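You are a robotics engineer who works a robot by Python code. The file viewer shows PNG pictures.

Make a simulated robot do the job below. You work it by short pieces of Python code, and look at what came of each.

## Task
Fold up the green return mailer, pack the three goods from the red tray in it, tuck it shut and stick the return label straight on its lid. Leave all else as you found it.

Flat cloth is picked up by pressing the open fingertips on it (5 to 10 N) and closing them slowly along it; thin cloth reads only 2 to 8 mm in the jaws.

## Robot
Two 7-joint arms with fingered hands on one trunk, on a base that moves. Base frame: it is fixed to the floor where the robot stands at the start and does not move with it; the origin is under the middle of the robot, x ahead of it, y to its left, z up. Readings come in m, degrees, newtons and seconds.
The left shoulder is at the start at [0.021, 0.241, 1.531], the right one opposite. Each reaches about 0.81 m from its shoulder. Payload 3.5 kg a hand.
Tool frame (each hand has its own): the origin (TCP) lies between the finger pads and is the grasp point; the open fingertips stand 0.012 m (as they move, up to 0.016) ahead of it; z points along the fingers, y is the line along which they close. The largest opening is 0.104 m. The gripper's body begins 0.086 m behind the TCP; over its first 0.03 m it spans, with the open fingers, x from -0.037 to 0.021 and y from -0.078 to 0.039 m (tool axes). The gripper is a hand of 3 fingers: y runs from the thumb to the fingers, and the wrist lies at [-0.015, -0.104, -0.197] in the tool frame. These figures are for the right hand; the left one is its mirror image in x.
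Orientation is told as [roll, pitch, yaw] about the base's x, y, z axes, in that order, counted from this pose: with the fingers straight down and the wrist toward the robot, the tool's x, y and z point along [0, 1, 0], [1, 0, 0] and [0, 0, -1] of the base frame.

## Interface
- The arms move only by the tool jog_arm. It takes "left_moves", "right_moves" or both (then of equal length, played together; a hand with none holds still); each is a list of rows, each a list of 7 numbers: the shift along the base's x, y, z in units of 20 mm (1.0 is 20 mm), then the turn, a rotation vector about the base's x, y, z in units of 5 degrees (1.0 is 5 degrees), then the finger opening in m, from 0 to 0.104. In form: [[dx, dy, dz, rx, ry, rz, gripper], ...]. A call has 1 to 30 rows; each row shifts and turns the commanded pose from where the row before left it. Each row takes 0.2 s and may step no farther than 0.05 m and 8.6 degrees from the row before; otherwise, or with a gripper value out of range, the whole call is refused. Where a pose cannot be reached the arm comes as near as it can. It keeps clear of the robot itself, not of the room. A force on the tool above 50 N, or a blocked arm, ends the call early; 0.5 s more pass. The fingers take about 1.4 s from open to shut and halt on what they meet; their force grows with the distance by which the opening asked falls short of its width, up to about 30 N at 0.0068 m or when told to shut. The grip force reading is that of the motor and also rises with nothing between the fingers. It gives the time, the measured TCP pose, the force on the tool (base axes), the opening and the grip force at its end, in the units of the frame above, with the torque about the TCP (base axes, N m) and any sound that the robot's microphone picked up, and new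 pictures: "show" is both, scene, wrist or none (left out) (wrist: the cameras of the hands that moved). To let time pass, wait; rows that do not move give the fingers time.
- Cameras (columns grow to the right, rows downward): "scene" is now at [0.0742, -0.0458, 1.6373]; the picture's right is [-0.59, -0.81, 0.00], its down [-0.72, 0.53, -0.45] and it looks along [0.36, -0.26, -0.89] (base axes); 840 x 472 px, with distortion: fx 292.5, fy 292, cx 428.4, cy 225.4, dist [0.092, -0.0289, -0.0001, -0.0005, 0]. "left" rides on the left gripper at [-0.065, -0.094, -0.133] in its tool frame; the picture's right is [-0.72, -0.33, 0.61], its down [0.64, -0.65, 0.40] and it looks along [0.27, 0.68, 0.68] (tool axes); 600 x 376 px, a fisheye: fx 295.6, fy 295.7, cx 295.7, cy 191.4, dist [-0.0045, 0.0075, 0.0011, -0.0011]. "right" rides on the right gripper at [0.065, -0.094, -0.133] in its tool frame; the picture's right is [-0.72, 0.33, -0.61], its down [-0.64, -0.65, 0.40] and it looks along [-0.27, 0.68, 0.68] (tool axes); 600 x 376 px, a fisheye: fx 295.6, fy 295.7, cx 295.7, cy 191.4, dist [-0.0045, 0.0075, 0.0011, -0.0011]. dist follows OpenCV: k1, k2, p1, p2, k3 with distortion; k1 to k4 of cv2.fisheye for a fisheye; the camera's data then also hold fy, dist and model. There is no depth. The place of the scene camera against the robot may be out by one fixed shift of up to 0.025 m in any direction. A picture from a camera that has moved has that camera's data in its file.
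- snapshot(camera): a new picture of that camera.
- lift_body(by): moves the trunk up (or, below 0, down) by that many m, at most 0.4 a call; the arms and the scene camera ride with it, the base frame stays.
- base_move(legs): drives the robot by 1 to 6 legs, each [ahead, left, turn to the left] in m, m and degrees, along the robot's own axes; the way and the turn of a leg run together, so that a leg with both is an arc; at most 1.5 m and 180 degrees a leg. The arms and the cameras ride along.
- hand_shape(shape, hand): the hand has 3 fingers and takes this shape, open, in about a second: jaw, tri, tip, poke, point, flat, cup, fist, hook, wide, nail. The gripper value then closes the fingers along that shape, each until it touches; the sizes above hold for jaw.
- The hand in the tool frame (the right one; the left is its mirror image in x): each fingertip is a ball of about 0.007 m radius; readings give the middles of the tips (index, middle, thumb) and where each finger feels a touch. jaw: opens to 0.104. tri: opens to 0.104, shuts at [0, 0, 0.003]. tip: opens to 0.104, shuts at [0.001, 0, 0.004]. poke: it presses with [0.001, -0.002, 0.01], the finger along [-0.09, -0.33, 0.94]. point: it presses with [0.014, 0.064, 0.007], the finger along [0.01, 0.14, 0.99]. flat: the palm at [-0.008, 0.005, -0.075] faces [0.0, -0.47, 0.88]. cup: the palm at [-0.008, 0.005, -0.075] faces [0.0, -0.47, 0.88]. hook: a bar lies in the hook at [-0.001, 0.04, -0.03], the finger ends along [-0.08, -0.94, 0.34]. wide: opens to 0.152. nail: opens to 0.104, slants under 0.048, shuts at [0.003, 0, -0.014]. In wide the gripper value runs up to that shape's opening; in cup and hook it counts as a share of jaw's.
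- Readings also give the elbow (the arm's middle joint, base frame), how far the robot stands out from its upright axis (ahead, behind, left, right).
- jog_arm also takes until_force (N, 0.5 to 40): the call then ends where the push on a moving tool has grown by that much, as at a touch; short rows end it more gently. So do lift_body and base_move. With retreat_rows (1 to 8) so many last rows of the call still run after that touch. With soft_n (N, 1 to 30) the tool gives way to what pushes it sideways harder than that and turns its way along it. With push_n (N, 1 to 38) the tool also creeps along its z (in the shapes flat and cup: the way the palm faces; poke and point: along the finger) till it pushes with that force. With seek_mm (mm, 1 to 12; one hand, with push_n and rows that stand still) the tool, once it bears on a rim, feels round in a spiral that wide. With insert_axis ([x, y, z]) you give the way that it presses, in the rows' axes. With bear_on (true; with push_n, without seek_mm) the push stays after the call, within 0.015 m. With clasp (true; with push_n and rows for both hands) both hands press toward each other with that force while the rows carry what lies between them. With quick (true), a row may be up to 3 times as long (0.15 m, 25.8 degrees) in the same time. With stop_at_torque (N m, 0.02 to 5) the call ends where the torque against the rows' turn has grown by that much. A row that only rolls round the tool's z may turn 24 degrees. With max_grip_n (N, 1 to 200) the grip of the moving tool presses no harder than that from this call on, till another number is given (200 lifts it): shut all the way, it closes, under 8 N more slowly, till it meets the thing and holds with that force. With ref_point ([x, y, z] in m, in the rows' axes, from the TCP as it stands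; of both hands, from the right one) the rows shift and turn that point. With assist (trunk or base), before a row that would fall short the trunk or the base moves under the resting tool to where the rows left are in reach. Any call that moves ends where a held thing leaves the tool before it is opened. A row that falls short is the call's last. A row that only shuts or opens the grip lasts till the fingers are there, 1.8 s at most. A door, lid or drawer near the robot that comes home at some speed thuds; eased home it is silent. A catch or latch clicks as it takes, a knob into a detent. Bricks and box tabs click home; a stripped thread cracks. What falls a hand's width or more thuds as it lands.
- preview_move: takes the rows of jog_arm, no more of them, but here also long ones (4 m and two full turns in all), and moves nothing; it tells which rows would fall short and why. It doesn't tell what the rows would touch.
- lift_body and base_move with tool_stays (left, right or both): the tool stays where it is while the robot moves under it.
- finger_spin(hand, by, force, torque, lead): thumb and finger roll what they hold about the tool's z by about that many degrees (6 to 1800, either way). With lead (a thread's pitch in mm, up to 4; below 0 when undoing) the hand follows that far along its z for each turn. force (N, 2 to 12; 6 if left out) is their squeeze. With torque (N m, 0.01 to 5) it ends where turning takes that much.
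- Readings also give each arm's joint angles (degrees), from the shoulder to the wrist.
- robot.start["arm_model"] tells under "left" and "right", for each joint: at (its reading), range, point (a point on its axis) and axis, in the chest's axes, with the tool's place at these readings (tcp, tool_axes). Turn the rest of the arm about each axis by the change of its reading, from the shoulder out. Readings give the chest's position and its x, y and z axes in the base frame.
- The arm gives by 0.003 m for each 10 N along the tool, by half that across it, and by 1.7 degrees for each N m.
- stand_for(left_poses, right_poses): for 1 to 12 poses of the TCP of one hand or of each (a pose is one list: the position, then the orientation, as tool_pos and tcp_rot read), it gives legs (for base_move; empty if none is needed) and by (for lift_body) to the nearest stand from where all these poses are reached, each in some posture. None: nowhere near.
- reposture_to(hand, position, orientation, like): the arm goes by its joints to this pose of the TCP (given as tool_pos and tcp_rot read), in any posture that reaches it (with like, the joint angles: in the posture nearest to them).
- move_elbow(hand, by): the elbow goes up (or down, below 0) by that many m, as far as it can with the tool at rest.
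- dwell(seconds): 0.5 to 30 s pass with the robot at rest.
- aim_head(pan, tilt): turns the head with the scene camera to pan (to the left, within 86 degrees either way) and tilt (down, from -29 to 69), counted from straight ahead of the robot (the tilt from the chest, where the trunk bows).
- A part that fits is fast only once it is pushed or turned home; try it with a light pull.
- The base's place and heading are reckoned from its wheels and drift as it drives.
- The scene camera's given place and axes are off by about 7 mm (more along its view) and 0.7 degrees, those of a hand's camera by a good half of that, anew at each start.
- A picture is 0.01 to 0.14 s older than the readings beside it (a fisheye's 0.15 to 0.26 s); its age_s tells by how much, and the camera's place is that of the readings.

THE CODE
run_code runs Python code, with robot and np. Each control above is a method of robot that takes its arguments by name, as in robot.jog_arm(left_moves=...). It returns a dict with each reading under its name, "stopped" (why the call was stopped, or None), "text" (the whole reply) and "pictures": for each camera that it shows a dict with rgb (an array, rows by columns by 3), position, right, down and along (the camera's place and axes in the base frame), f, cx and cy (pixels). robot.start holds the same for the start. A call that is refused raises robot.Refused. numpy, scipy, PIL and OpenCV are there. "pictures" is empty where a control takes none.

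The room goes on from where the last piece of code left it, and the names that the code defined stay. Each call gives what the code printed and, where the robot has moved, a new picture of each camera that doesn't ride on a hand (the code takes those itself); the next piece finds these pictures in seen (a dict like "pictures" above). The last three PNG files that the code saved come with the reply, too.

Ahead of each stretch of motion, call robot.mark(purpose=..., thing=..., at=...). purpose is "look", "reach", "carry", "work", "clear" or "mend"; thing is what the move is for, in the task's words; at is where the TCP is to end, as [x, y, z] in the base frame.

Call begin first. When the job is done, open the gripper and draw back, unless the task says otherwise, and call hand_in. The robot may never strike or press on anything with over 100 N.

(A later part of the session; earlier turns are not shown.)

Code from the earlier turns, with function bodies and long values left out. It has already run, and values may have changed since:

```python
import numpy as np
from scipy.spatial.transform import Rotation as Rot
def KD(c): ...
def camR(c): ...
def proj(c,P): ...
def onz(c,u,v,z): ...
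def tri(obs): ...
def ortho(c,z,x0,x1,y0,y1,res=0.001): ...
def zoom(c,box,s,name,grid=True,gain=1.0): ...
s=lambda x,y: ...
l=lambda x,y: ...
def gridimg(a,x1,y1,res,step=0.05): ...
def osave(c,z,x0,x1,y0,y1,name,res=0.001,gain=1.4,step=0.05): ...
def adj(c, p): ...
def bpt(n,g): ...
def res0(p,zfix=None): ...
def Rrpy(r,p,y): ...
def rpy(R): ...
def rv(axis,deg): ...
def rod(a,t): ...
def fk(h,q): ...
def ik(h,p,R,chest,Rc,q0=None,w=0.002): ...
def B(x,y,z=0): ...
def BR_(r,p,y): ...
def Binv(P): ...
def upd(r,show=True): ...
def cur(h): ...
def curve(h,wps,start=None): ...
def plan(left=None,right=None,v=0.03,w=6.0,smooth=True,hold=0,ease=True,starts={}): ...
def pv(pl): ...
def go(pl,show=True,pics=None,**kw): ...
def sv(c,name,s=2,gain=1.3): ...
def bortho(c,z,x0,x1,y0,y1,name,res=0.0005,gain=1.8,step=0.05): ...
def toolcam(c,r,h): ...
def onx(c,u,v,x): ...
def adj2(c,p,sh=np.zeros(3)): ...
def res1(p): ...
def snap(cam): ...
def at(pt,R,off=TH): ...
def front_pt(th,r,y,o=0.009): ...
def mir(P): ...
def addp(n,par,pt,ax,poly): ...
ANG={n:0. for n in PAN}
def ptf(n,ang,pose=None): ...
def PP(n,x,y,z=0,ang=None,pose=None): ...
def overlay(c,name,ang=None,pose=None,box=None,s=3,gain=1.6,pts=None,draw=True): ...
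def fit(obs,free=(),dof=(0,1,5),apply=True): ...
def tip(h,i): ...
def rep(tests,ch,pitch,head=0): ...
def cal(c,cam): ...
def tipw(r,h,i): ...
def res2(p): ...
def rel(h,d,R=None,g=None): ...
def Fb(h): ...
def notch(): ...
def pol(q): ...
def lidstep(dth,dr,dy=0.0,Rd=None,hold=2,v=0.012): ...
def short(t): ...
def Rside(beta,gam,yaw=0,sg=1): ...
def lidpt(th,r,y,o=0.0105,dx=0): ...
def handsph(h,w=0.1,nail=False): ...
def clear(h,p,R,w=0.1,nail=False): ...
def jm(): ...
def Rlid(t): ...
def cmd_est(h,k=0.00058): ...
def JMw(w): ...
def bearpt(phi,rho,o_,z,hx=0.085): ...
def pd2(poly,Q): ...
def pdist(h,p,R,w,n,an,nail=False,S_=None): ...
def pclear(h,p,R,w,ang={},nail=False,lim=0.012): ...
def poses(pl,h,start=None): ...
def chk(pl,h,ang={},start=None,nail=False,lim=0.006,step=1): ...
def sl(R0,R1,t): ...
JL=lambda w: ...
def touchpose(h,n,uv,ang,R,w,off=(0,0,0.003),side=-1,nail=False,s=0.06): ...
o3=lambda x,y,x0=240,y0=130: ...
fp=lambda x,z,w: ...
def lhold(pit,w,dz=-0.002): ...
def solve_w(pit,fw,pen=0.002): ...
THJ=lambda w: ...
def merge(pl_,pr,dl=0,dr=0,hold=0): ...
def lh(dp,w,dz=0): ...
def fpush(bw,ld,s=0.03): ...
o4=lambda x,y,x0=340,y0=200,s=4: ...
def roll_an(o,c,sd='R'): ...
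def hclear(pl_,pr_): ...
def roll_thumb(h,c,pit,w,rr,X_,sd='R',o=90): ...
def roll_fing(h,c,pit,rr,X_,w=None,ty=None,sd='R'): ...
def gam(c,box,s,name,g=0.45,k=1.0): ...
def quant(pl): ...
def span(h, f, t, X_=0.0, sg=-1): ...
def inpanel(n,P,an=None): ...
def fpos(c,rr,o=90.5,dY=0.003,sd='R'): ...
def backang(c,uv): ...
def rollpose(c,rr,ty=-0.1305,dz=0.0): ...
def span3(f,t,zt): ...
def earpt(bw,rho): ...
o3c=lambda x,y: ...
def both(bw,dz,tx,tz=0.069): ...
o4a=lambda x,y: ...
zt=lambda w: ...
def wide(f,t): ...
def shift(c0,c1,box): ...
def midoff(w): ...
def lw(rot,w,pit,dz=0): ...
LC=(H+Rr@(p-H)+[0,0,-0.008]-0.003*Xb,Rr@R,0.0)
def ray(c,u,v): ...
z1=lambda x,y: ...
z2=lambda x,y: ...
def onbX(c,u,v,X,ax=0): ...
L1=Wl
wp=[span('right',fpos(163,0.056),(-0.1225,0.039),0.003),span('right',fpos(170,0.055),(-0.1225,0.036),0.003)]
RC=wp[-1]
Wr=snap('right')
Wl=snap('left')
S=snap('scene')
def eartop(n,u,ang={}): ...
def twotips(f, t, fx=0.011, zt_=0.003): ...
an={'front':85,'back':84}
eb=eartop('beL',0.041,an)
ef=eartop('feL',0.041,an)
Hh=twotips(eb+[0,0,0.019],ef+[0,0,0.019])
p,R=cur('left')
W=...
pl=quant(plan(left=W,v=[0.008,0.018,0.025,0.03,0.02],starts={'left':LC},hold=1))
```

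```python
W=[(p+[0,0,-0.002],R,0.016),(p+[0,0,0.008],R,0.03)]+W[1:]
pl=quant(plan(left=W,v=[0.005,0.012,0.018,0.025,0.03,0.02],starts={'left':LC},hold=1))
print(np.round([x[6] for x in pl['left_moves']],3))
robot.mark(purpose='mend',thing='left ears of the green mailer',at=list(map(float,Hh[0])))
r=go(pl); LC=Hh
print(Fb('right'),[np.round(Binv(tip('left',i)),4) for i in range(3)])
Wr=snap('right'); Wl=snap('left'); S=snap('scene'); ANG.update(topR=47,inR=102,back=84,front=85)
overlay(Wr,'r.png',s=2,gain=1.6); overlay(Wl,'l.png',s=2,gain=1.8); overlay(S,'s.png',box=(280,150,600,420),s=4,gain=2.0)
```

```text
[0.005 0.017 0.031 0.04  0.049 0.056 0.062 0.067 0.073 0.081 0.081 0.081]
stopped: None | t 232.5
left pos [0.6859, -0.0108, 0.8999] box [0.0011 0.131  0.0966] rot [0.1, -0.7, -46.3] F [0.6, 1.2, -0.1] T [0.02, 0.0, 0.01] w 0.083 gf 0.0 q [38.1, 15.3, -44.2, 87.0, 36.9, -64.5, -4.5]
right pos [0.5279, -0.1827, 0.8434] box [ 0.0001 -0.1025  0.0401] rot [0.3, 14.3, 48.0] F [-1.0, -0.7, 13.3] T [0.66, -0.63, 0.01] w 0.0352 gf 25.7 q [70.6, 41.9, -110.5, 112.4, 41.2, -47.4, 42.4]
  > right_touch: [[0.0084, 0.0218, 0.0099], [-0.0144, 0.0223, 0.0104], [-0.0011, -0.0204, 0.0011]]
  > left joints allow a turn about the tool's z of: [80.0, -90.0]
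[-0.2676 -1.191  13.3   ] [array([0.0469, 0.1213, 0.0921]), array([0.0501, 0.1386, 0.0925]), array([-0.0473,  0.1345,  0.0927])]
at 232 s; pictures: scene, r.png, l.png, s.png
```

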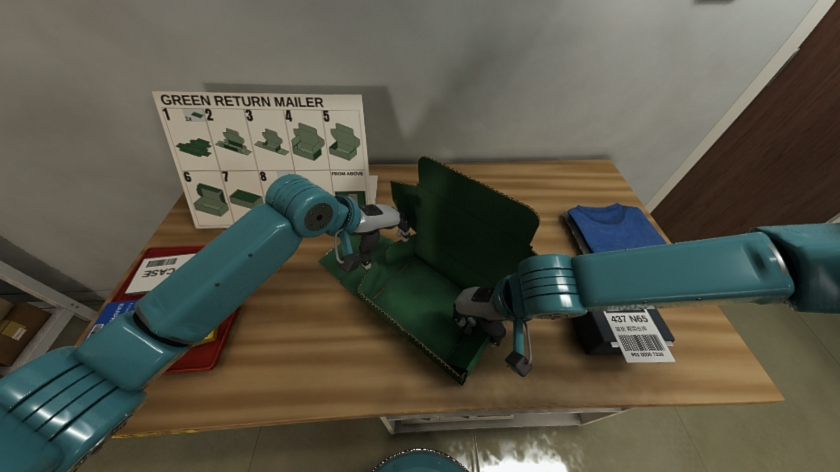

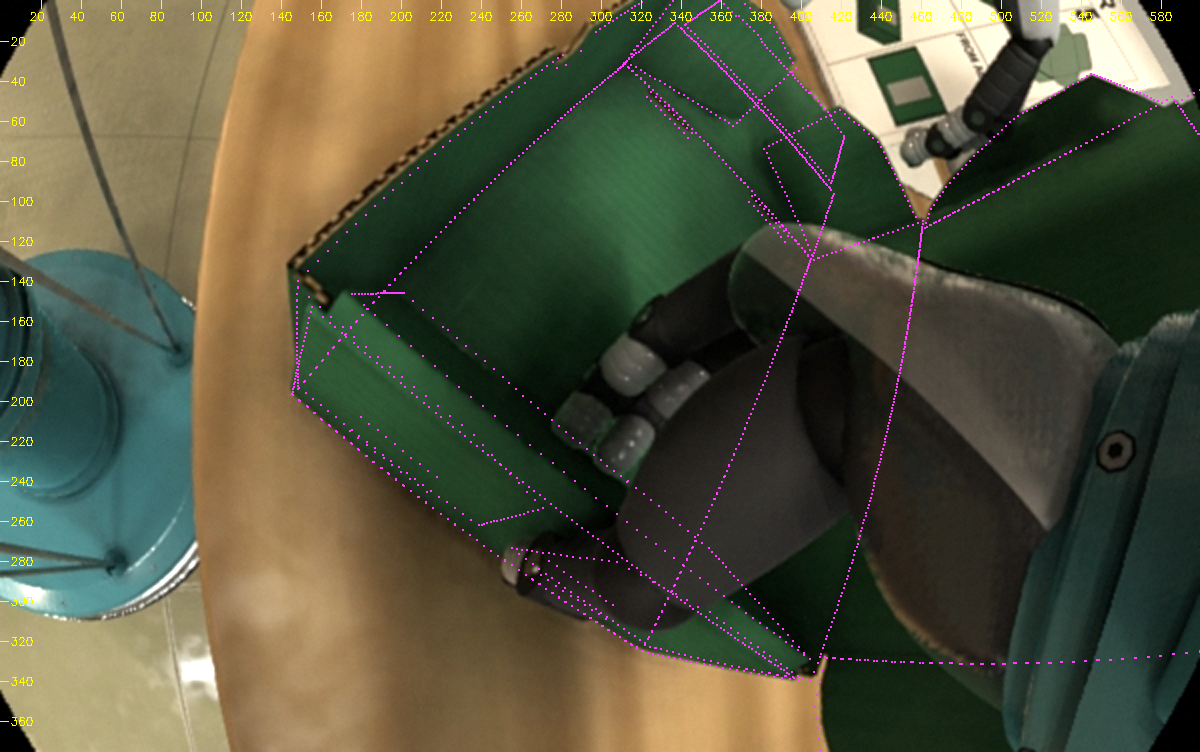

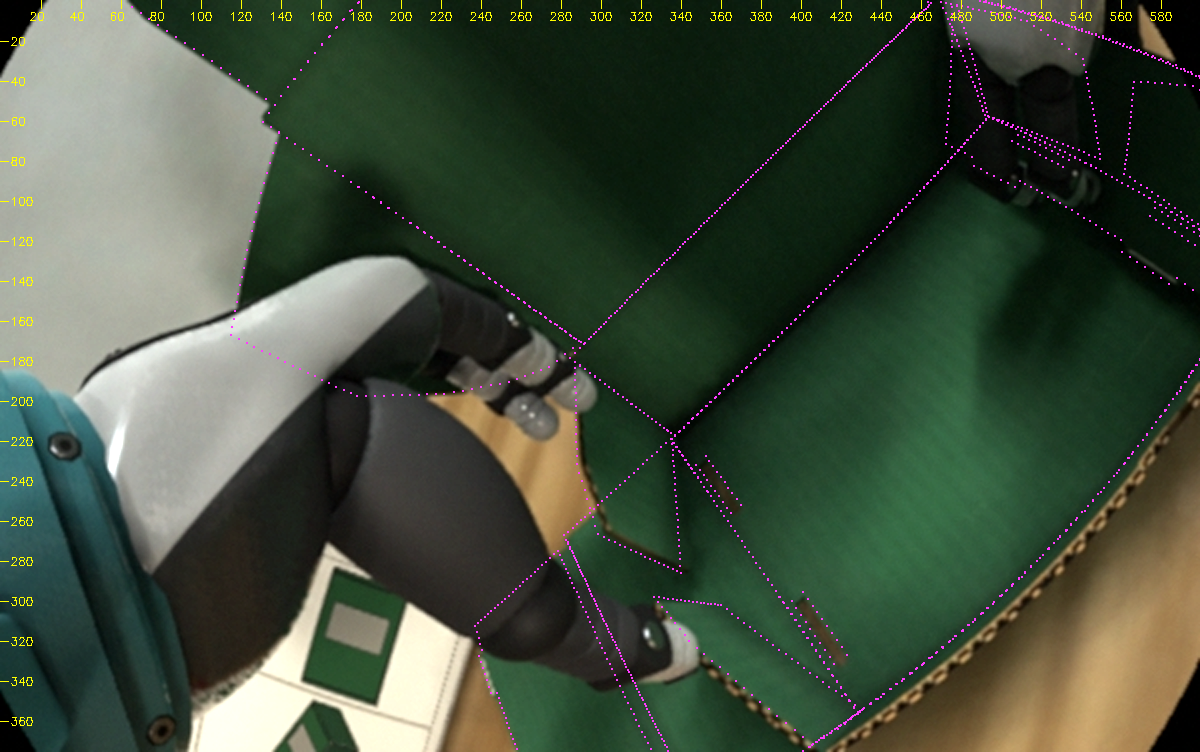

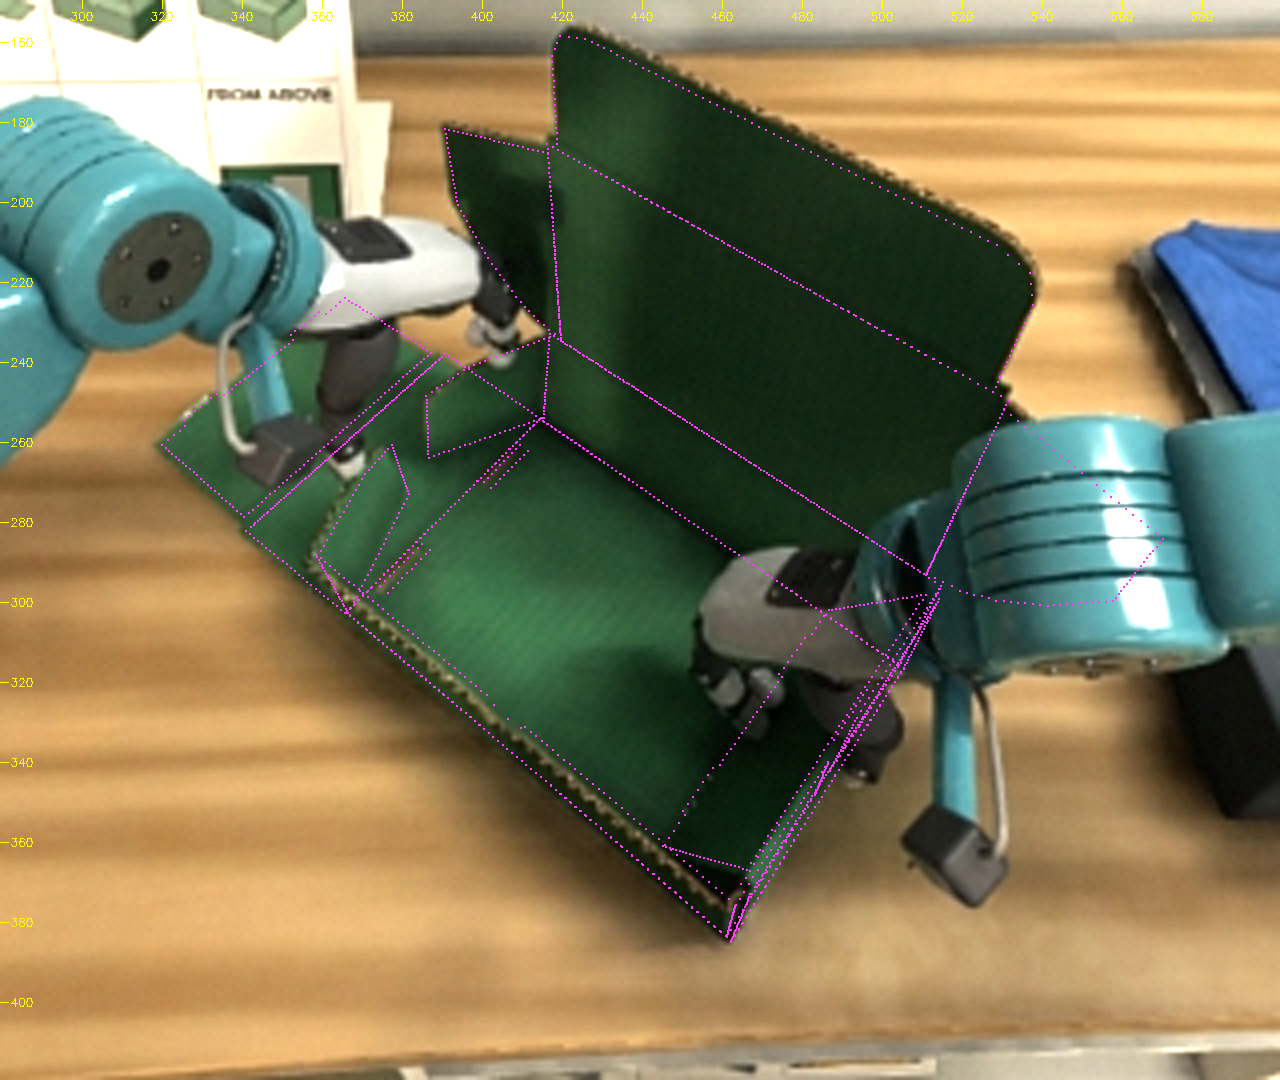

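```python
ANG.update(front=83.5)
overlay(Wl,'l.png',box=(240,160,450,376),s=5,gain=2.4,pts=[B(*eartop('beL',0.041)),B(*eartop('feL',0.041))])
overlay(S,'s.png',box=(340,215,440,315),s=10,gain=2.4,pts=[B(*eartop('beL',0.041)),B(*eartop('feL',0.041))])
```

```text
at 232 s; pictures: l.png, s.png
```

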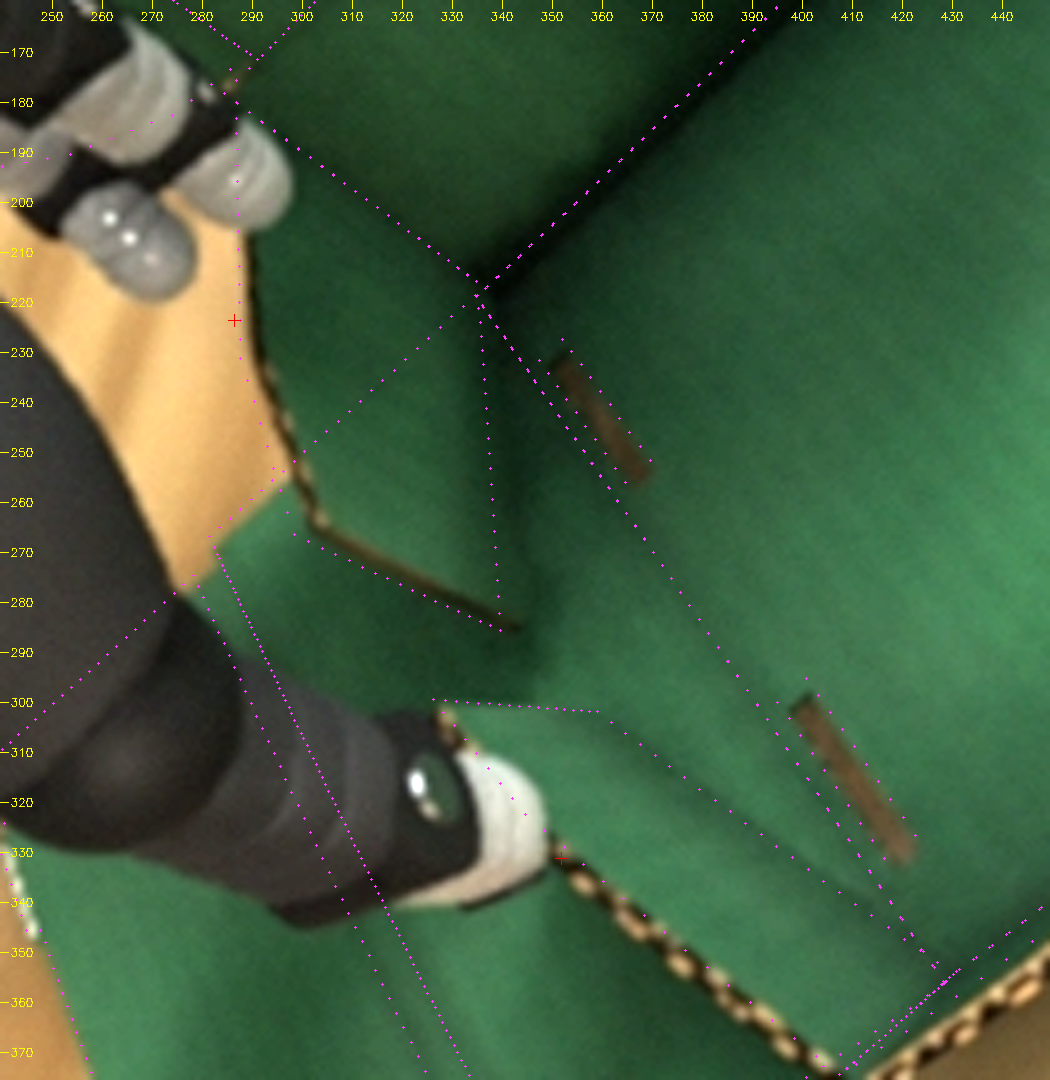

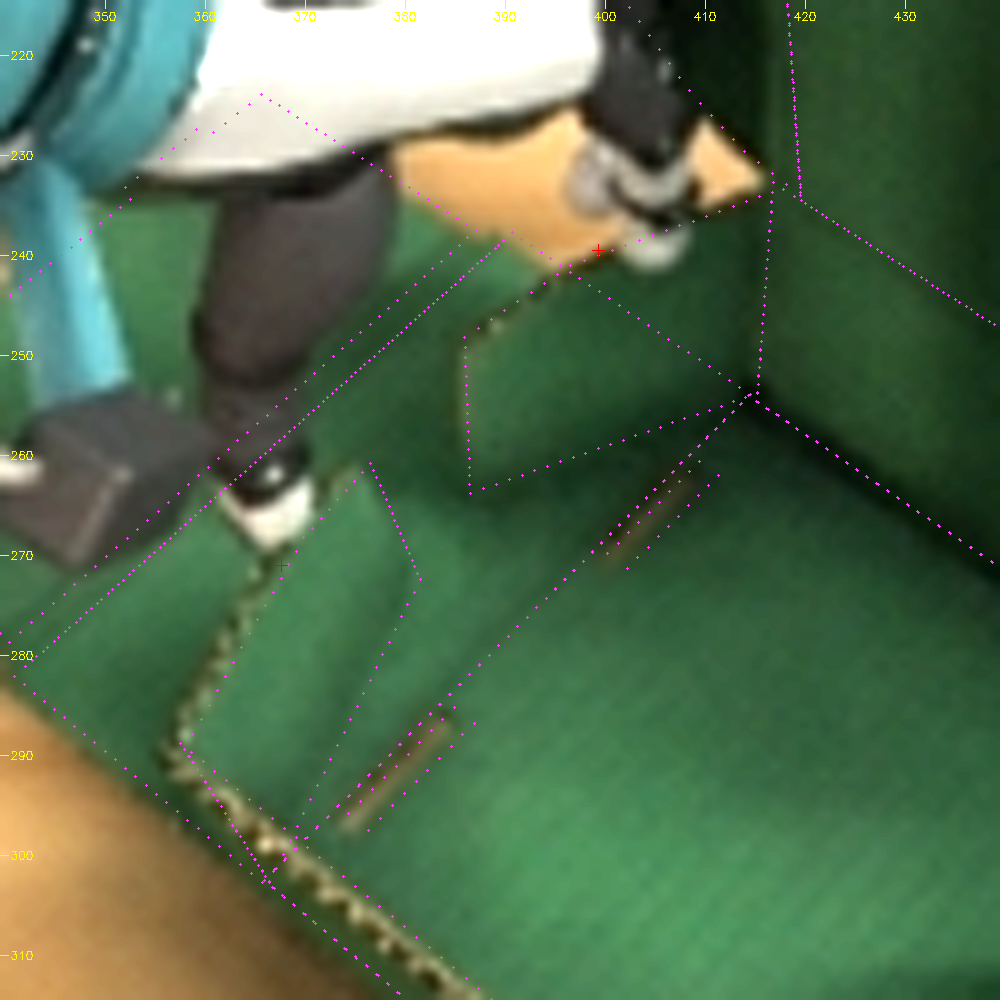

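```python
ANG['beL']=68.5
up=np.array([0,0,1.0])
def earpose(fa,ba,dz,dx=0.0):
    an={'front':fa,'back':ba}; return twotips(eartop('beL',0.041,an)+dz*up+[-dx,0,0],eartop('feL',0.041,an)+dz*up+[dx,0,0])
WL=[earpose(83,83.5,0.008),earpose(85,85,0.0045),earpose(91,91,0.003)]
E1=span('right',(-0.075,0.037),(-0.1235,0.043),0.003); E2=span('right',(-0.069,0.040),(-0.1235,0.045),0.003)
WR=[E1,E2,E2]
for p,R,w in WL+WR: print(np.round(Binv(p),4),np.round(rpy(R),1),round(w,4))
pl=quant(plan(left=WL,right=WR,v=[0.005,0.003,0.0015],w=2,starts={'left':LC,'right':RC},hold=2))
print(np.round([x[6] for x in pl['left_moves']],4),np.round([x[6] for x in pl['right_moves']],4))
robot.mark(purpose='mend',thing='front and back walls of the green mailer',at=list(map(float,WL[-1][0])))
r=go(pl); LC=WL[-1]; RC=E2
print(Fb('left'),Fb('right'),[np.round(Binv(tip('left',i)),4) for i in range(3)],[np.round(Binv(tip('right',i)),4) for i in range(3)])
Wr=snap('right'); Wl=snap('left'); S=snap('scene'); ANG.update(topR=40,inR=102,back=90,front=90)
overlay(Wr,'r.png',s=2,gain=1.6); overlay(Wl,'l.png',s=2,gain=1.8); overlay(S,'s.png',box=(280,150,600,420),s=4,gain=2.0)
```

```text
[-0.0004  0.1286  0.0857] [ -0.   -0.7 -47.5] 0.0834
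[-0.0001  0.1286  0.0812] [  0.   -0.9 -47.7] 0.0788
[-0.0002  0.1286  0.076 ] [  0.   -1.1 -48.8] 0.0635
[ 0.0002 -0.099   0.0428] [ 0.   5.1 47.7] 0.0349
[ 0.0002 -0.0961  0.0453] [ 0.   3.5 47.7] 0.0407
[ 0.0002 -0.0961  0.0453] [ 0.   3.5 47.7] 0.0407
[0.0811 0.0811 0.0811 0.0811 0.0811 0.0811 0.0811 0.0782 0.074  0.0698
 0.0635 0.0635 0.0635 0.0635] [0.0226 0.0226 0.0283 0.0283 0.034  0.034  0.0375 0.0407 0.0407 0.0407
 0.0407 0.0407 0.0407 0.0407]
stopped: None | t 236.7
left pos [0.6846, -0.0108, 0.8848] box [0.0001 0.1301 0.0815] rot [0.2, -1.5, -48.7] F [-2.1, 3.6, 9.4] T [-0.22, -0.31, 0.08] w 0.0643 gf 0.0 q [37.3, 15.5, -44.8, 84.6, 38.9, -61.0, -8.6]
right pos [0.5323, -0.1775, 0.8494] box [-0.0001 -0.0957  0.0461] rot [0.3, 3.7, 47.6] F [-0.4, -0.1, 1.0] T [0.01, -0.02, -0.01] w 0.0389 gf 1.3 q [64.3, 48.1, -106.4, 116.2, 26.9, -40.5, 47.3]
  > left_mean force: [-1.72, 3.47, 8.87]
  > left_touch: [-, [0.0116, 0.0411, 0.0106], -]
  > right_mean force: [-1.39, -1.34, 0.77]
  > right_touch: [-, [-0.014, 0.0227, 0.0103], [-0.0015, -0.0217, 0.0027]]
  > left joints allow a turn about the tool's z of: [70.0, -80.0]
  > right joints allow a turn about the tool's z of: [90.0, -30.0]
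[-3.6086  1.406   8.87  ] [-0.1247 -1.9267  0.77  ] [array([0.0383, 0.1192, 0.0783]), array([0.0418, 0.137 , 0.0794]), array([-0.0399,  0.1347,  0.0779])] [array([-0.0064, -0.07  ,  0.041 ]), array([ 0.0105, -0.0697,  0.0402]), array([ 0.0016, -0.1253,  0.0448])]
at 238 s; pictures: scene, r.png, l.png, s.png
```

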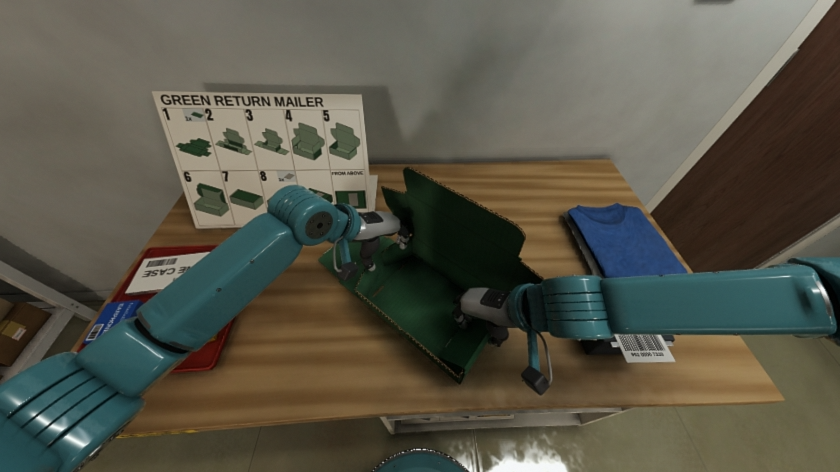

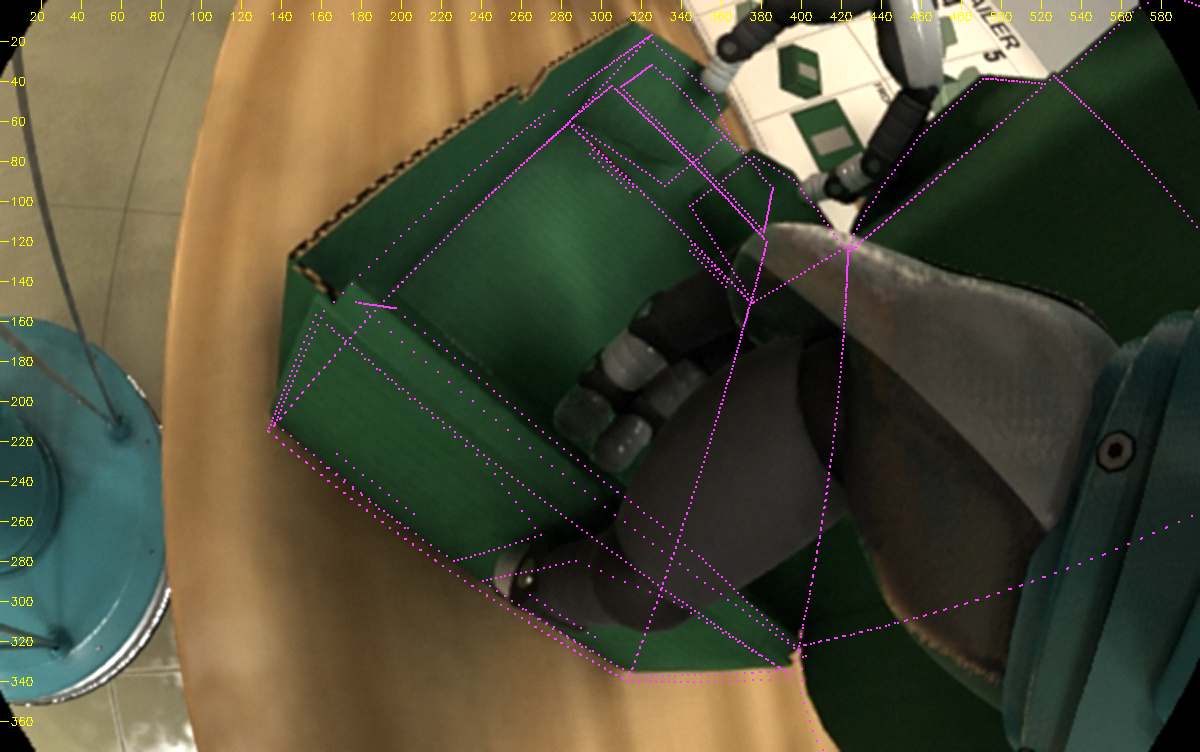

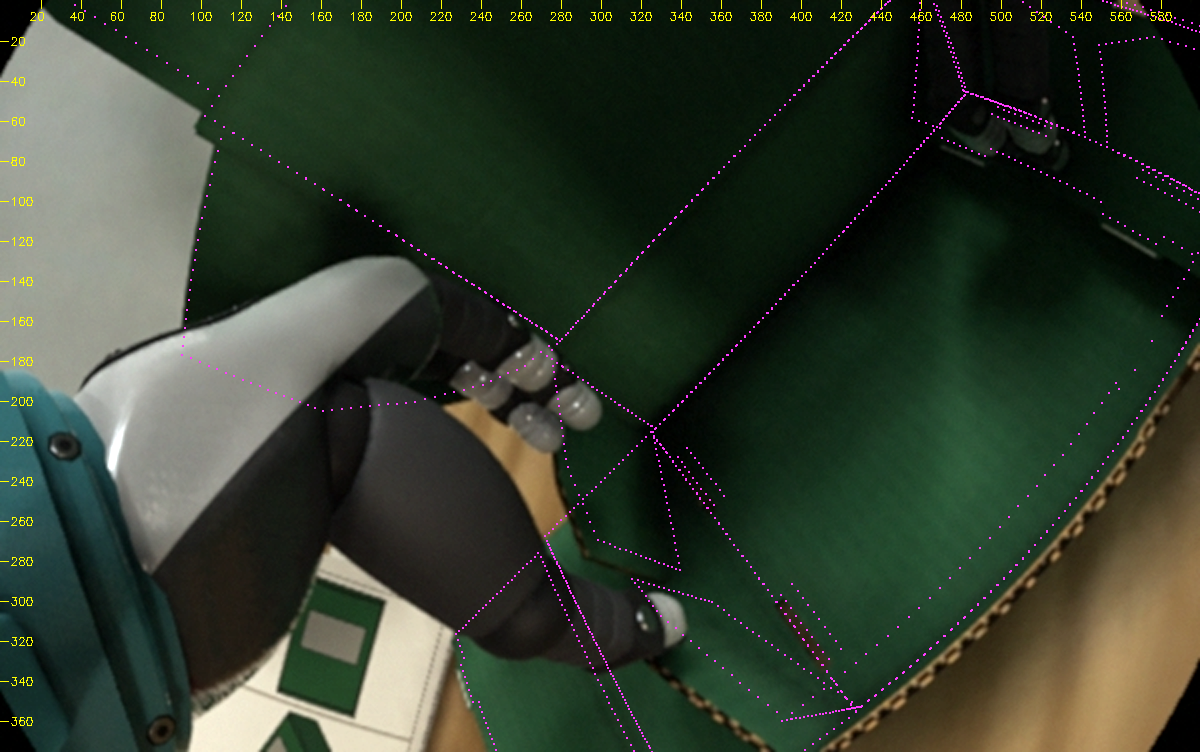

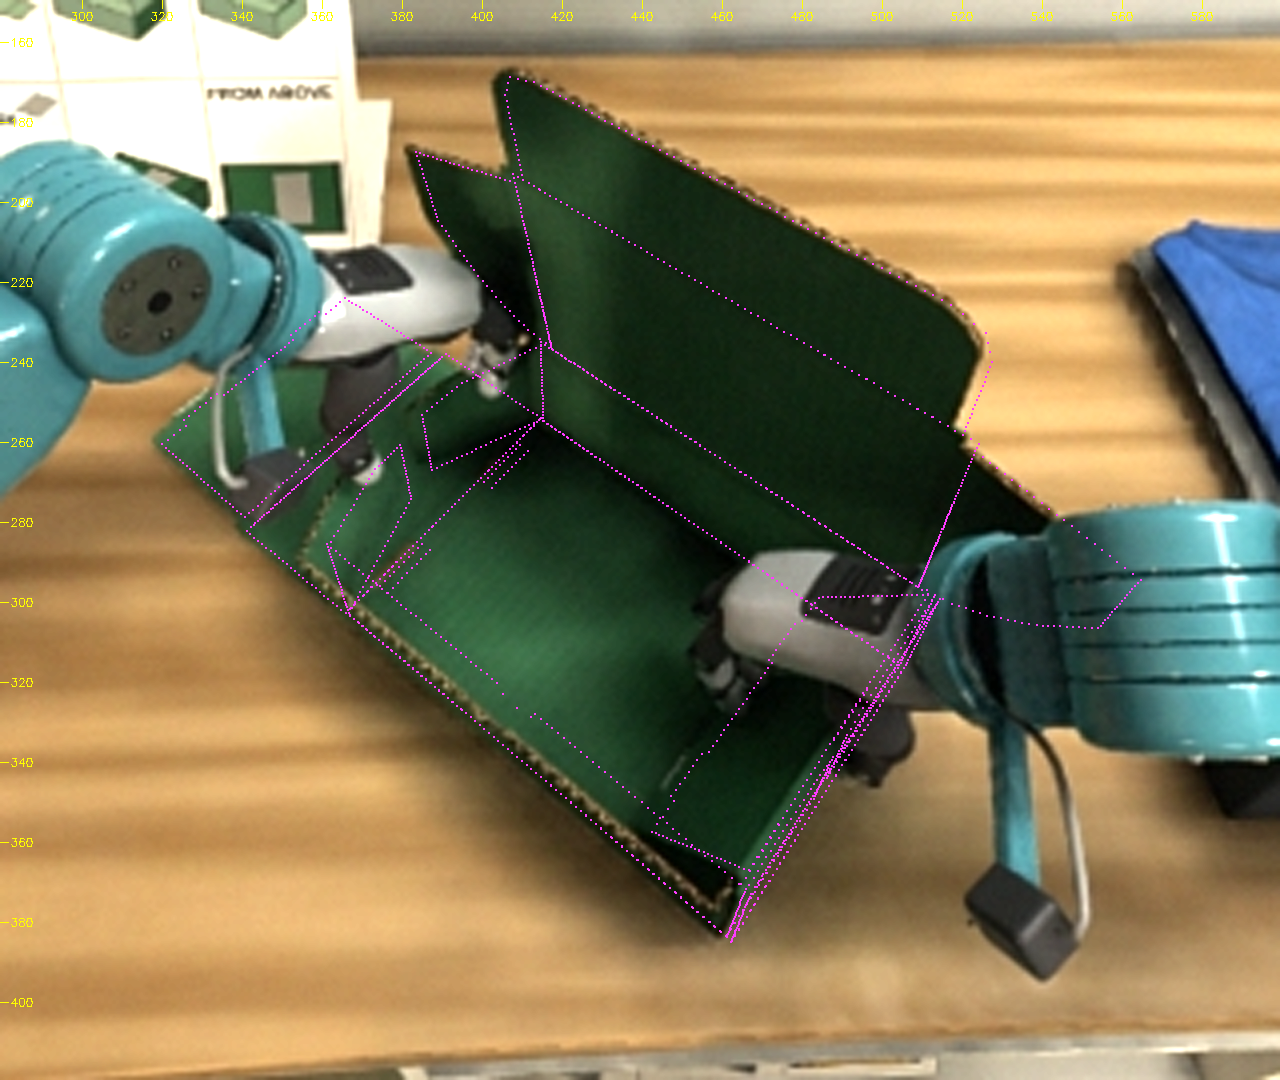

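```python
def midoff(w): return np.array([0.0112,w/2+0.007,np.interp(w,[0.06,0.083,0.10,0.11,0.1215,0.131,0.141,0.151],[0.004,0.004,0.002,0.0,-0.003,-0.006,-0.009,-0.013])])
def thoff(w): m=midoff(w); return np.array([0,-m[1],m[2]-0.0013])
PM=LC[0]+LC[1]@midoff(LC[2]); print(Binv(PM),rpy(LC[1]))
def lw(yaw,pit,w,d=(0,0,0)):
    R=BR_(0,pit,yaw); return (at(PM+B(*d)-B(0,0,0),R,midoff(w)),R,w)
ANG.update(front=81,back=91,feL=60,beL=62)
W=[lw(-6,6,0.067),lw(-3,7.5,0.085),lw(2,6.5,0.11),lw(7,5,0.131),lw(9,3.5,0.143),lw(9,-0.5,0.143),lw(9,-3.2,0.137)]
for p,R,w in W: print(np.round(Binv(p),4),'thumb',np.round(Binv(p+R@thoff(w))+[0,0,0.005],4))
pl=quant(plan(left=W,v=0.005,w=2.5,starts={'left':LC},hold=2)); pv(pl)
print(np.round([x[6] for x in pl['left_moves']],4))
for p,R,g in poses(pl,'left',LC): print(np.round(Binv(p+R@midoff(g))-Binv(PM),4),np.round(Binv(p+R@thoff(g))+[0,0,0.005],4))
```

```text
[0.0396 0.1354 0.0728] [  0.      -1.1086 -48.7951]
[-0.0012  0.1284  0.081 ] thumb [-0.0415  0.1327  0.0875]
[-0.0095  0.1267  0.0829] thumb [-0.0588  0.1293  0.092 ]
[-0.0215  0.122   0.0798] thumb [-0.083   0.1199  0.0931]
[-0.0312  0.1154  0.0731] thumb [-0.1023  0.1067  0.0917]
[-0.0366  0.112   0.0678] thumb [-0.1133  0.0998  0.0886]
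[-0.0361  0.1121  0.0623] thumb [-0.1137  0.0998  0.0777]
[-0.0326  0.1126  0.0608] thumb [-0.1076  0.1007  0.0706]
18 rows: every row is in reach
left fingertips at the last pose, as now bent (base frame): [[0.678, -0.028, 0.863], [0.69, -0.016, 0.863], [0.616, 0.02, 0.86]]
[0.0635 0.0635 0.0635 0.072  0.0819 0.0911 0.1001 0.109  0.1166 0.124
 0.1314 0.1383 0.143  0.143  0.137  0.137  0.137  0.137 ]
[-0.0001  0.0001  0.0002] [-0.0388  0.1329  0.0793]
[-0.0005  0.0001  0.0003] [-0.0391  0.1328  0.0827]
[-0.0013  0.0002  0.0003] [-0.0395  0.1326  0.0859]
[0.001  0.0002 0.0001] [-0.0454  0.1321  0.0888]
[0.0001 0.0001 0.0001] [-0.0557  0.1301  0.0912]
[-0.0001  0.      0.0003] [-0.0649  0.1274  0.0926]
[-0.0003  0.0001 -0.0001] [-0.0737  0.1242  0.0927]
[-0.0001  0.     -0.    ] [-0.0821  0.1204  0.093 ]
[-0.0001 -0.0002  0.0002] [-0.0892  0.1159  0.0929]
[-0.     -0.0003  0.    ] [-0.096   0.1112  0.0923]
[-0. -0.  0.] [-0.1026  0.1064  0.0916]
[-0.0008 -0.0006 -0.0001] [-0.1098  0.102   0.0898]
[-0.0001 -0.     -0.    ] [-0.1135  0.0998  0.0866]
[-0.0001 -0.     -0.0003] [-0.1137  0.0998  0.0798]
[-0.0017 -0.0003 -0.0011] [-0.1095  0.1004  0.0727]
[0. 0. 0.] [-0.1076  0.1007  0.0706]
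[0. 0. 0.] [-0.1076  0.1007  0.0706]
[0. 0. 0.] [-0.1076  0.1007  0.0706]
at 238 s; pictures: scene
```

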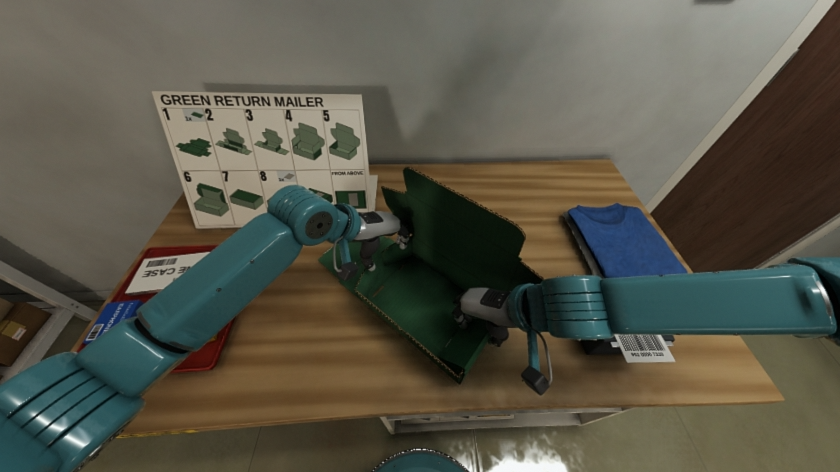

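```python
def rows_from(h,poses_,start,hold=0):
    p0,R0=start[0],start[1]; out=[]
    for p,R,w in poses_:
        out.append(list((p-p0)/0.02)+list(np.degrees(Rot.from_matrix(R@R0.T).as_rotvec())/5)+[float(w)]); p0,R0=p,R
    out=[[float(x) for x in r_] for r_ in out]
    return {h+'_moves':out+[[0]*6+[out[-1][6]]]*hold}
seq=[(-6.4,0.5,0.0635),(-6,2.5,0.0635),(-5,4.5,0.069),(-4,5,0.077),(-3,5,0.086),(-1,5,0.095),(1,5,0.104),(3,5,0.113),(5,4.5,0.122),(7,4,0.131),(8.5,3.5,0.139),(9,2.5,0.143),(9,0.5,0.143),(9,-1.5,0.143),(9,-3,0.139)]
W=[lw(*s) for s in seq]
p,R=cur('left'); print('now',pclear('left',p,R,0.064,lim=0.02))
for p,R,w in W: print(np.round(Binv(p+R@thoff(w))+[0,0,0.005],4),pclear('left',p+[0,0,0.005],R,min(w,0.104),lim=0.012) if w<0.11 else '')
```

```text
now {'lid': (0.0119, 45), 'feL': (0.0048, 40), 'beL': (0.0024, 60), 'flL': (0.0087, 55)}
[-0.0386  0.1329  0.0797] {'lid': (0.0107, 45), 'feL': (0.0066, 40), 'beL': (0.0021, 60), 'flL': (0.008, 55)}
[-0.0385  0.1323  0.0824] {'lid': (0.0093, 45), 'feL': (0.0082, 40), 'beL': (0.0021, 60), 'flL': (0.0066, 55)}
[-0.0437  0.1314  0.0856] {'lid': (0.0086, 45), 'feL': (0.0081, 40), 'beL': (0.0021, 60), 'flL': (0.0061, 55)}
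[-0.0515  0.1305  0.087 ] {'lid': (0.0093, 45), 'feL': (0.0073, 40), 'beL': (0.0021, 60), 'flL': (0.007, 55)}
[-0.0603  0.1294  0.0878] {'lid': (0.0105, 45), 'feL': (0.0064, 40), 'beL': (0.0017, 60), 'flL': (0.0085, 55)}
[-0.069   0.1261  0.0885] {'lid': (0.0116, 45), 'feL': (0.0063, 40), 'beL': (0.0008, 60), 'flL': (0.0101, 55)}
[-0.0776  0.1221  0.0893] {'front': (0.0095, 40), 'feL': (0.0061, 40), 'beL': (-0.0004, 60), 'flL': (0.0116, 45)}
[-0.086   0.1176  0.0901] 
[-0.0944  0.1124  0.0897] 
[-0.1025  0.1067  0.0892] 
[-0.1097  0.1017  0.0884] 
[-0.1135  0.0998  0.0859] 
[-0.1137  0.0998  0.0804] 
[-0.1137  0.0998  0.0749] 
[-0.1096  0.1004  0.071 ]
at 238 s; pictures: none, as the robot has not moved
```

```python
pl=rows_from('left',W,LC,hold=1)
robot.mark(purpose='mend',thing='front wall of the green mailer',at=list(map(float,W[-1][0])))
r=go(pl); LC=W[-1]
print(Fb('left'),Fb('right'),[np.round(Binv(tip('left',i)),4) for i in range(3)],[np.round(Binv(tip('right',i)),4) for i in range(3)])
Wr=snap('right'); Wl=snap('left'); S=snap('scene')
overlay(Wr,'r.png',s=2,gain=1.6); overlay(Wl,'l.png',s=2,gain=1.8); overlay(S,'s.png',box=(280,150,600,420),s=4,gain=2.0)
```

```text
stopped: None | t 241.3
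left pos [0.6487, -0.0026, 0.8673] box [-0.0319  0.112   0.064 ] rot [-0.1, -3.4, -33.5] F [-1.0, 2.1, 5.5] T [-0.21, -0.44, 0.06] w 0.1415 gf 0.1 q [26.4, 17.6, -44.4, 97.0, 19.7, -61.1, 13.3]
right pos [0.5326, -0.1778, 0.8492] box [ 0.0003 -0.0957  0.0459] rot [0.3, 3.8, 47.6] F [-0.7, -0.5, 0.7] T [-0.01, -0.01, 0.01] w 0.0407 gf 1.5 q [64.4, 48.1, -106.5, 116.1, 27.0, -40.6, 47.3]
  > left_touch: [-, [0.0141, 0.0818, -0.0032], -]
  > right_touch: [-, [-0.0143, 0.0251, 0.0105], [0.0, -0.0227, 0.0026]]
  > left joints allow a turn about the tool's z of: [110.0, -60.0]
[-2.1537  0.8785  5.5   ] [-0.1806 -0.8411  0.7   ] [array([0.0433, 0.1178, 0.078 ]), array([0.0441, 0.1342, 0.077 ]), array([-0.1095,  0.0999,  0.0685])] [array([-0.006 , -0.0679,  0.041 ]), array([ 0.0114, -0.0698,  0.0396]), array([ 0.0021, -0.1253,  0.0446])]
at 242 s; pictures: scene, r.png, l.png, s.png
```

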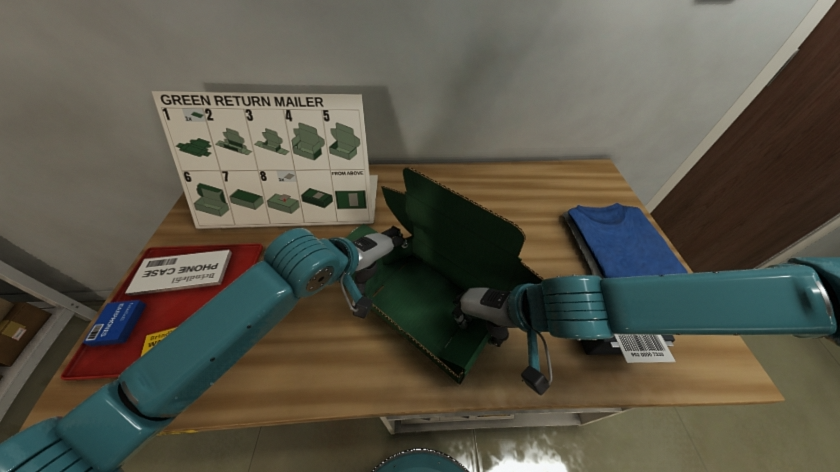

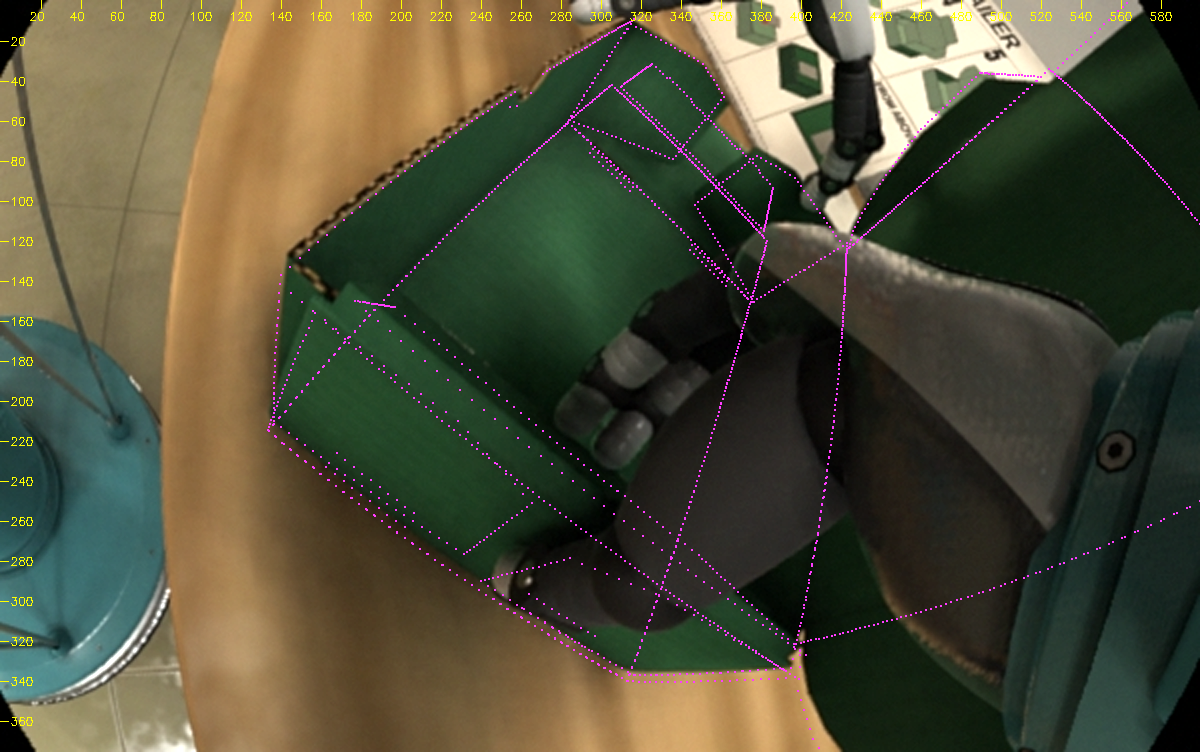

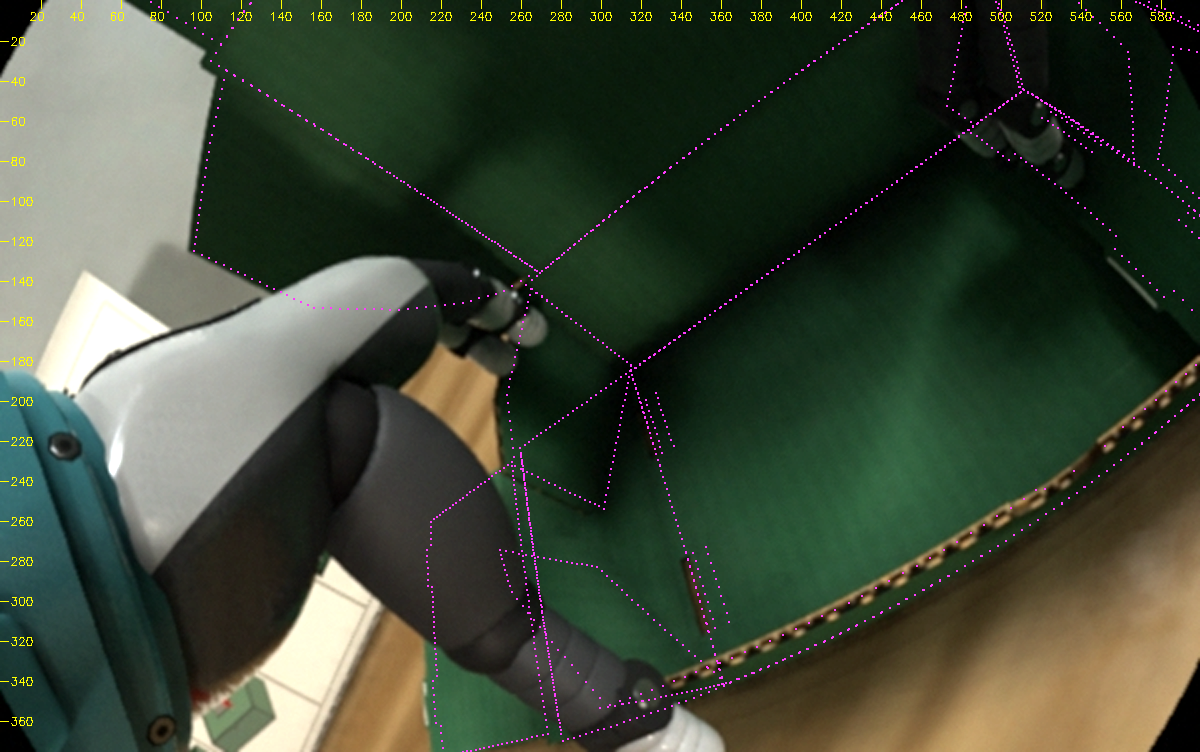

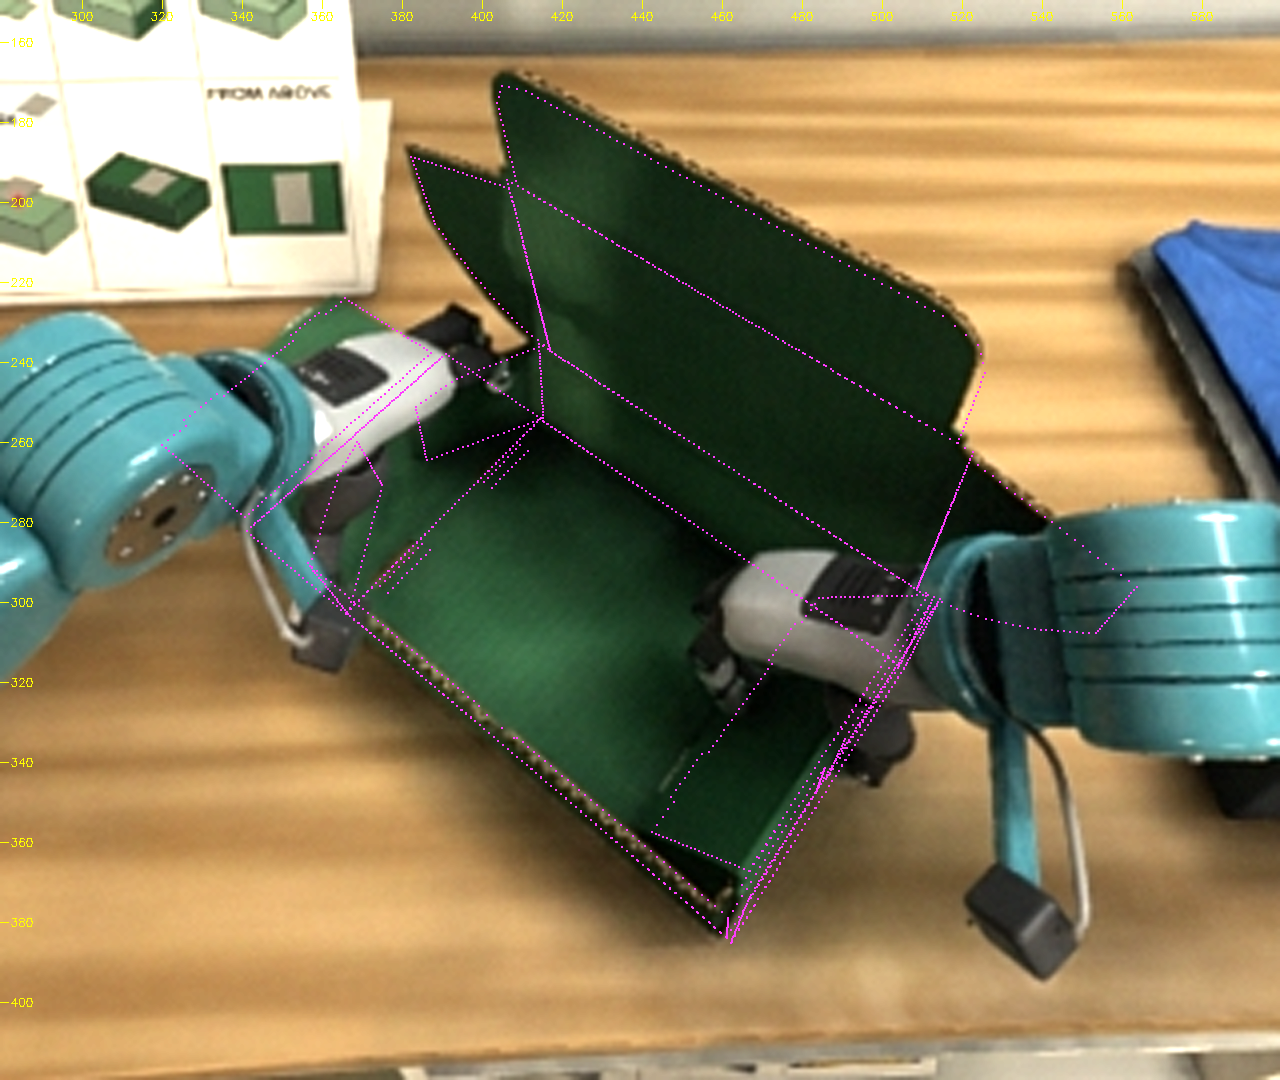

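```python
W=[lw(9,-3.8,0.134),lw(9,-4.3,0.128),lw(9,-4.6,0.122),lw(9,-4.8,0.117)]
pl=rows_from('left',W,LC,hold=2)
r=go(pl); LC=W[-1]
print(Fb('left'),Fb('right'),[np.round(Binv(tip('left',i)),4) for i in range(3)],[np.round(Binv(tip('right',i)),4) for i in range(3)])
Wr=snap('right'); Wl=snap('left'); S=snap('scene'); ANG.update(front=90)
overlay(Wr,'r.png',s=2,gain=1.6); overlay(Wl,'l.png',s=2,gain=1.8); overlay(S,'s.png',box=(280,150,600,420),s=4,gain=2.0)
```

```text
stopped: None | t 243.4
left pos [0.6568, -0.0069, 0.8719] box [-0.023   0.1142  0.0686] rot [0.3, -5.5, -33.7] F [-2.0, 0.2, 4.4] T [-0.17, -0.42, -0.15] w 0.1208 gf 15.3 q [26.7, 17.1, -44.2, 96.4, 19.3, -59.2, 12.9]
right pos [0.5327, -0.1778, 0.8493] box [ 0.0004 -0.0957  0.046 ] rot [0.3, 3.8, 47.6] F [0.1, -0.2, 1.3] T [0.0, -0.04, -0.01] w 0.0407 gf 0.0 q [64.4, 48.1, -106.5, 116.1, 27.0, -40.6, 47.3]
  > left_mean force: [-2.46, 2.62, 5.38]
  > left_touch: [-, [0.0134, 0.0718, 0.0047], [-0.0001, -0.0552, -0.0008]]
  > right_mean force: [0.08, -0.44, 1.22]
  > right_touch: [-, [-0.0108, 0.0243, 0.0111], [-0.0011, -0.0231, 0.0028]]
  > left joints allow a turn about the tool's z of: [110.0, -50.0]
[-3.583   0.2793  5.38  ] [ 0.3555 -0.2713  1.22  ] [array([0.0354, 0.1181, 0.0732]), array([0.0422, 0.1348, 0.077 ]), array([-0.0821,  0.106 ,  0.0631])] [array([-0.0059, -0.0678,  0.0411]), array([ 0.0115, -0.0697,  0.0397]), array([ 0.0021, -0.1252,  0.0447])]
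at 244 s; pictures: scene, r.png, l.png, s.png
```

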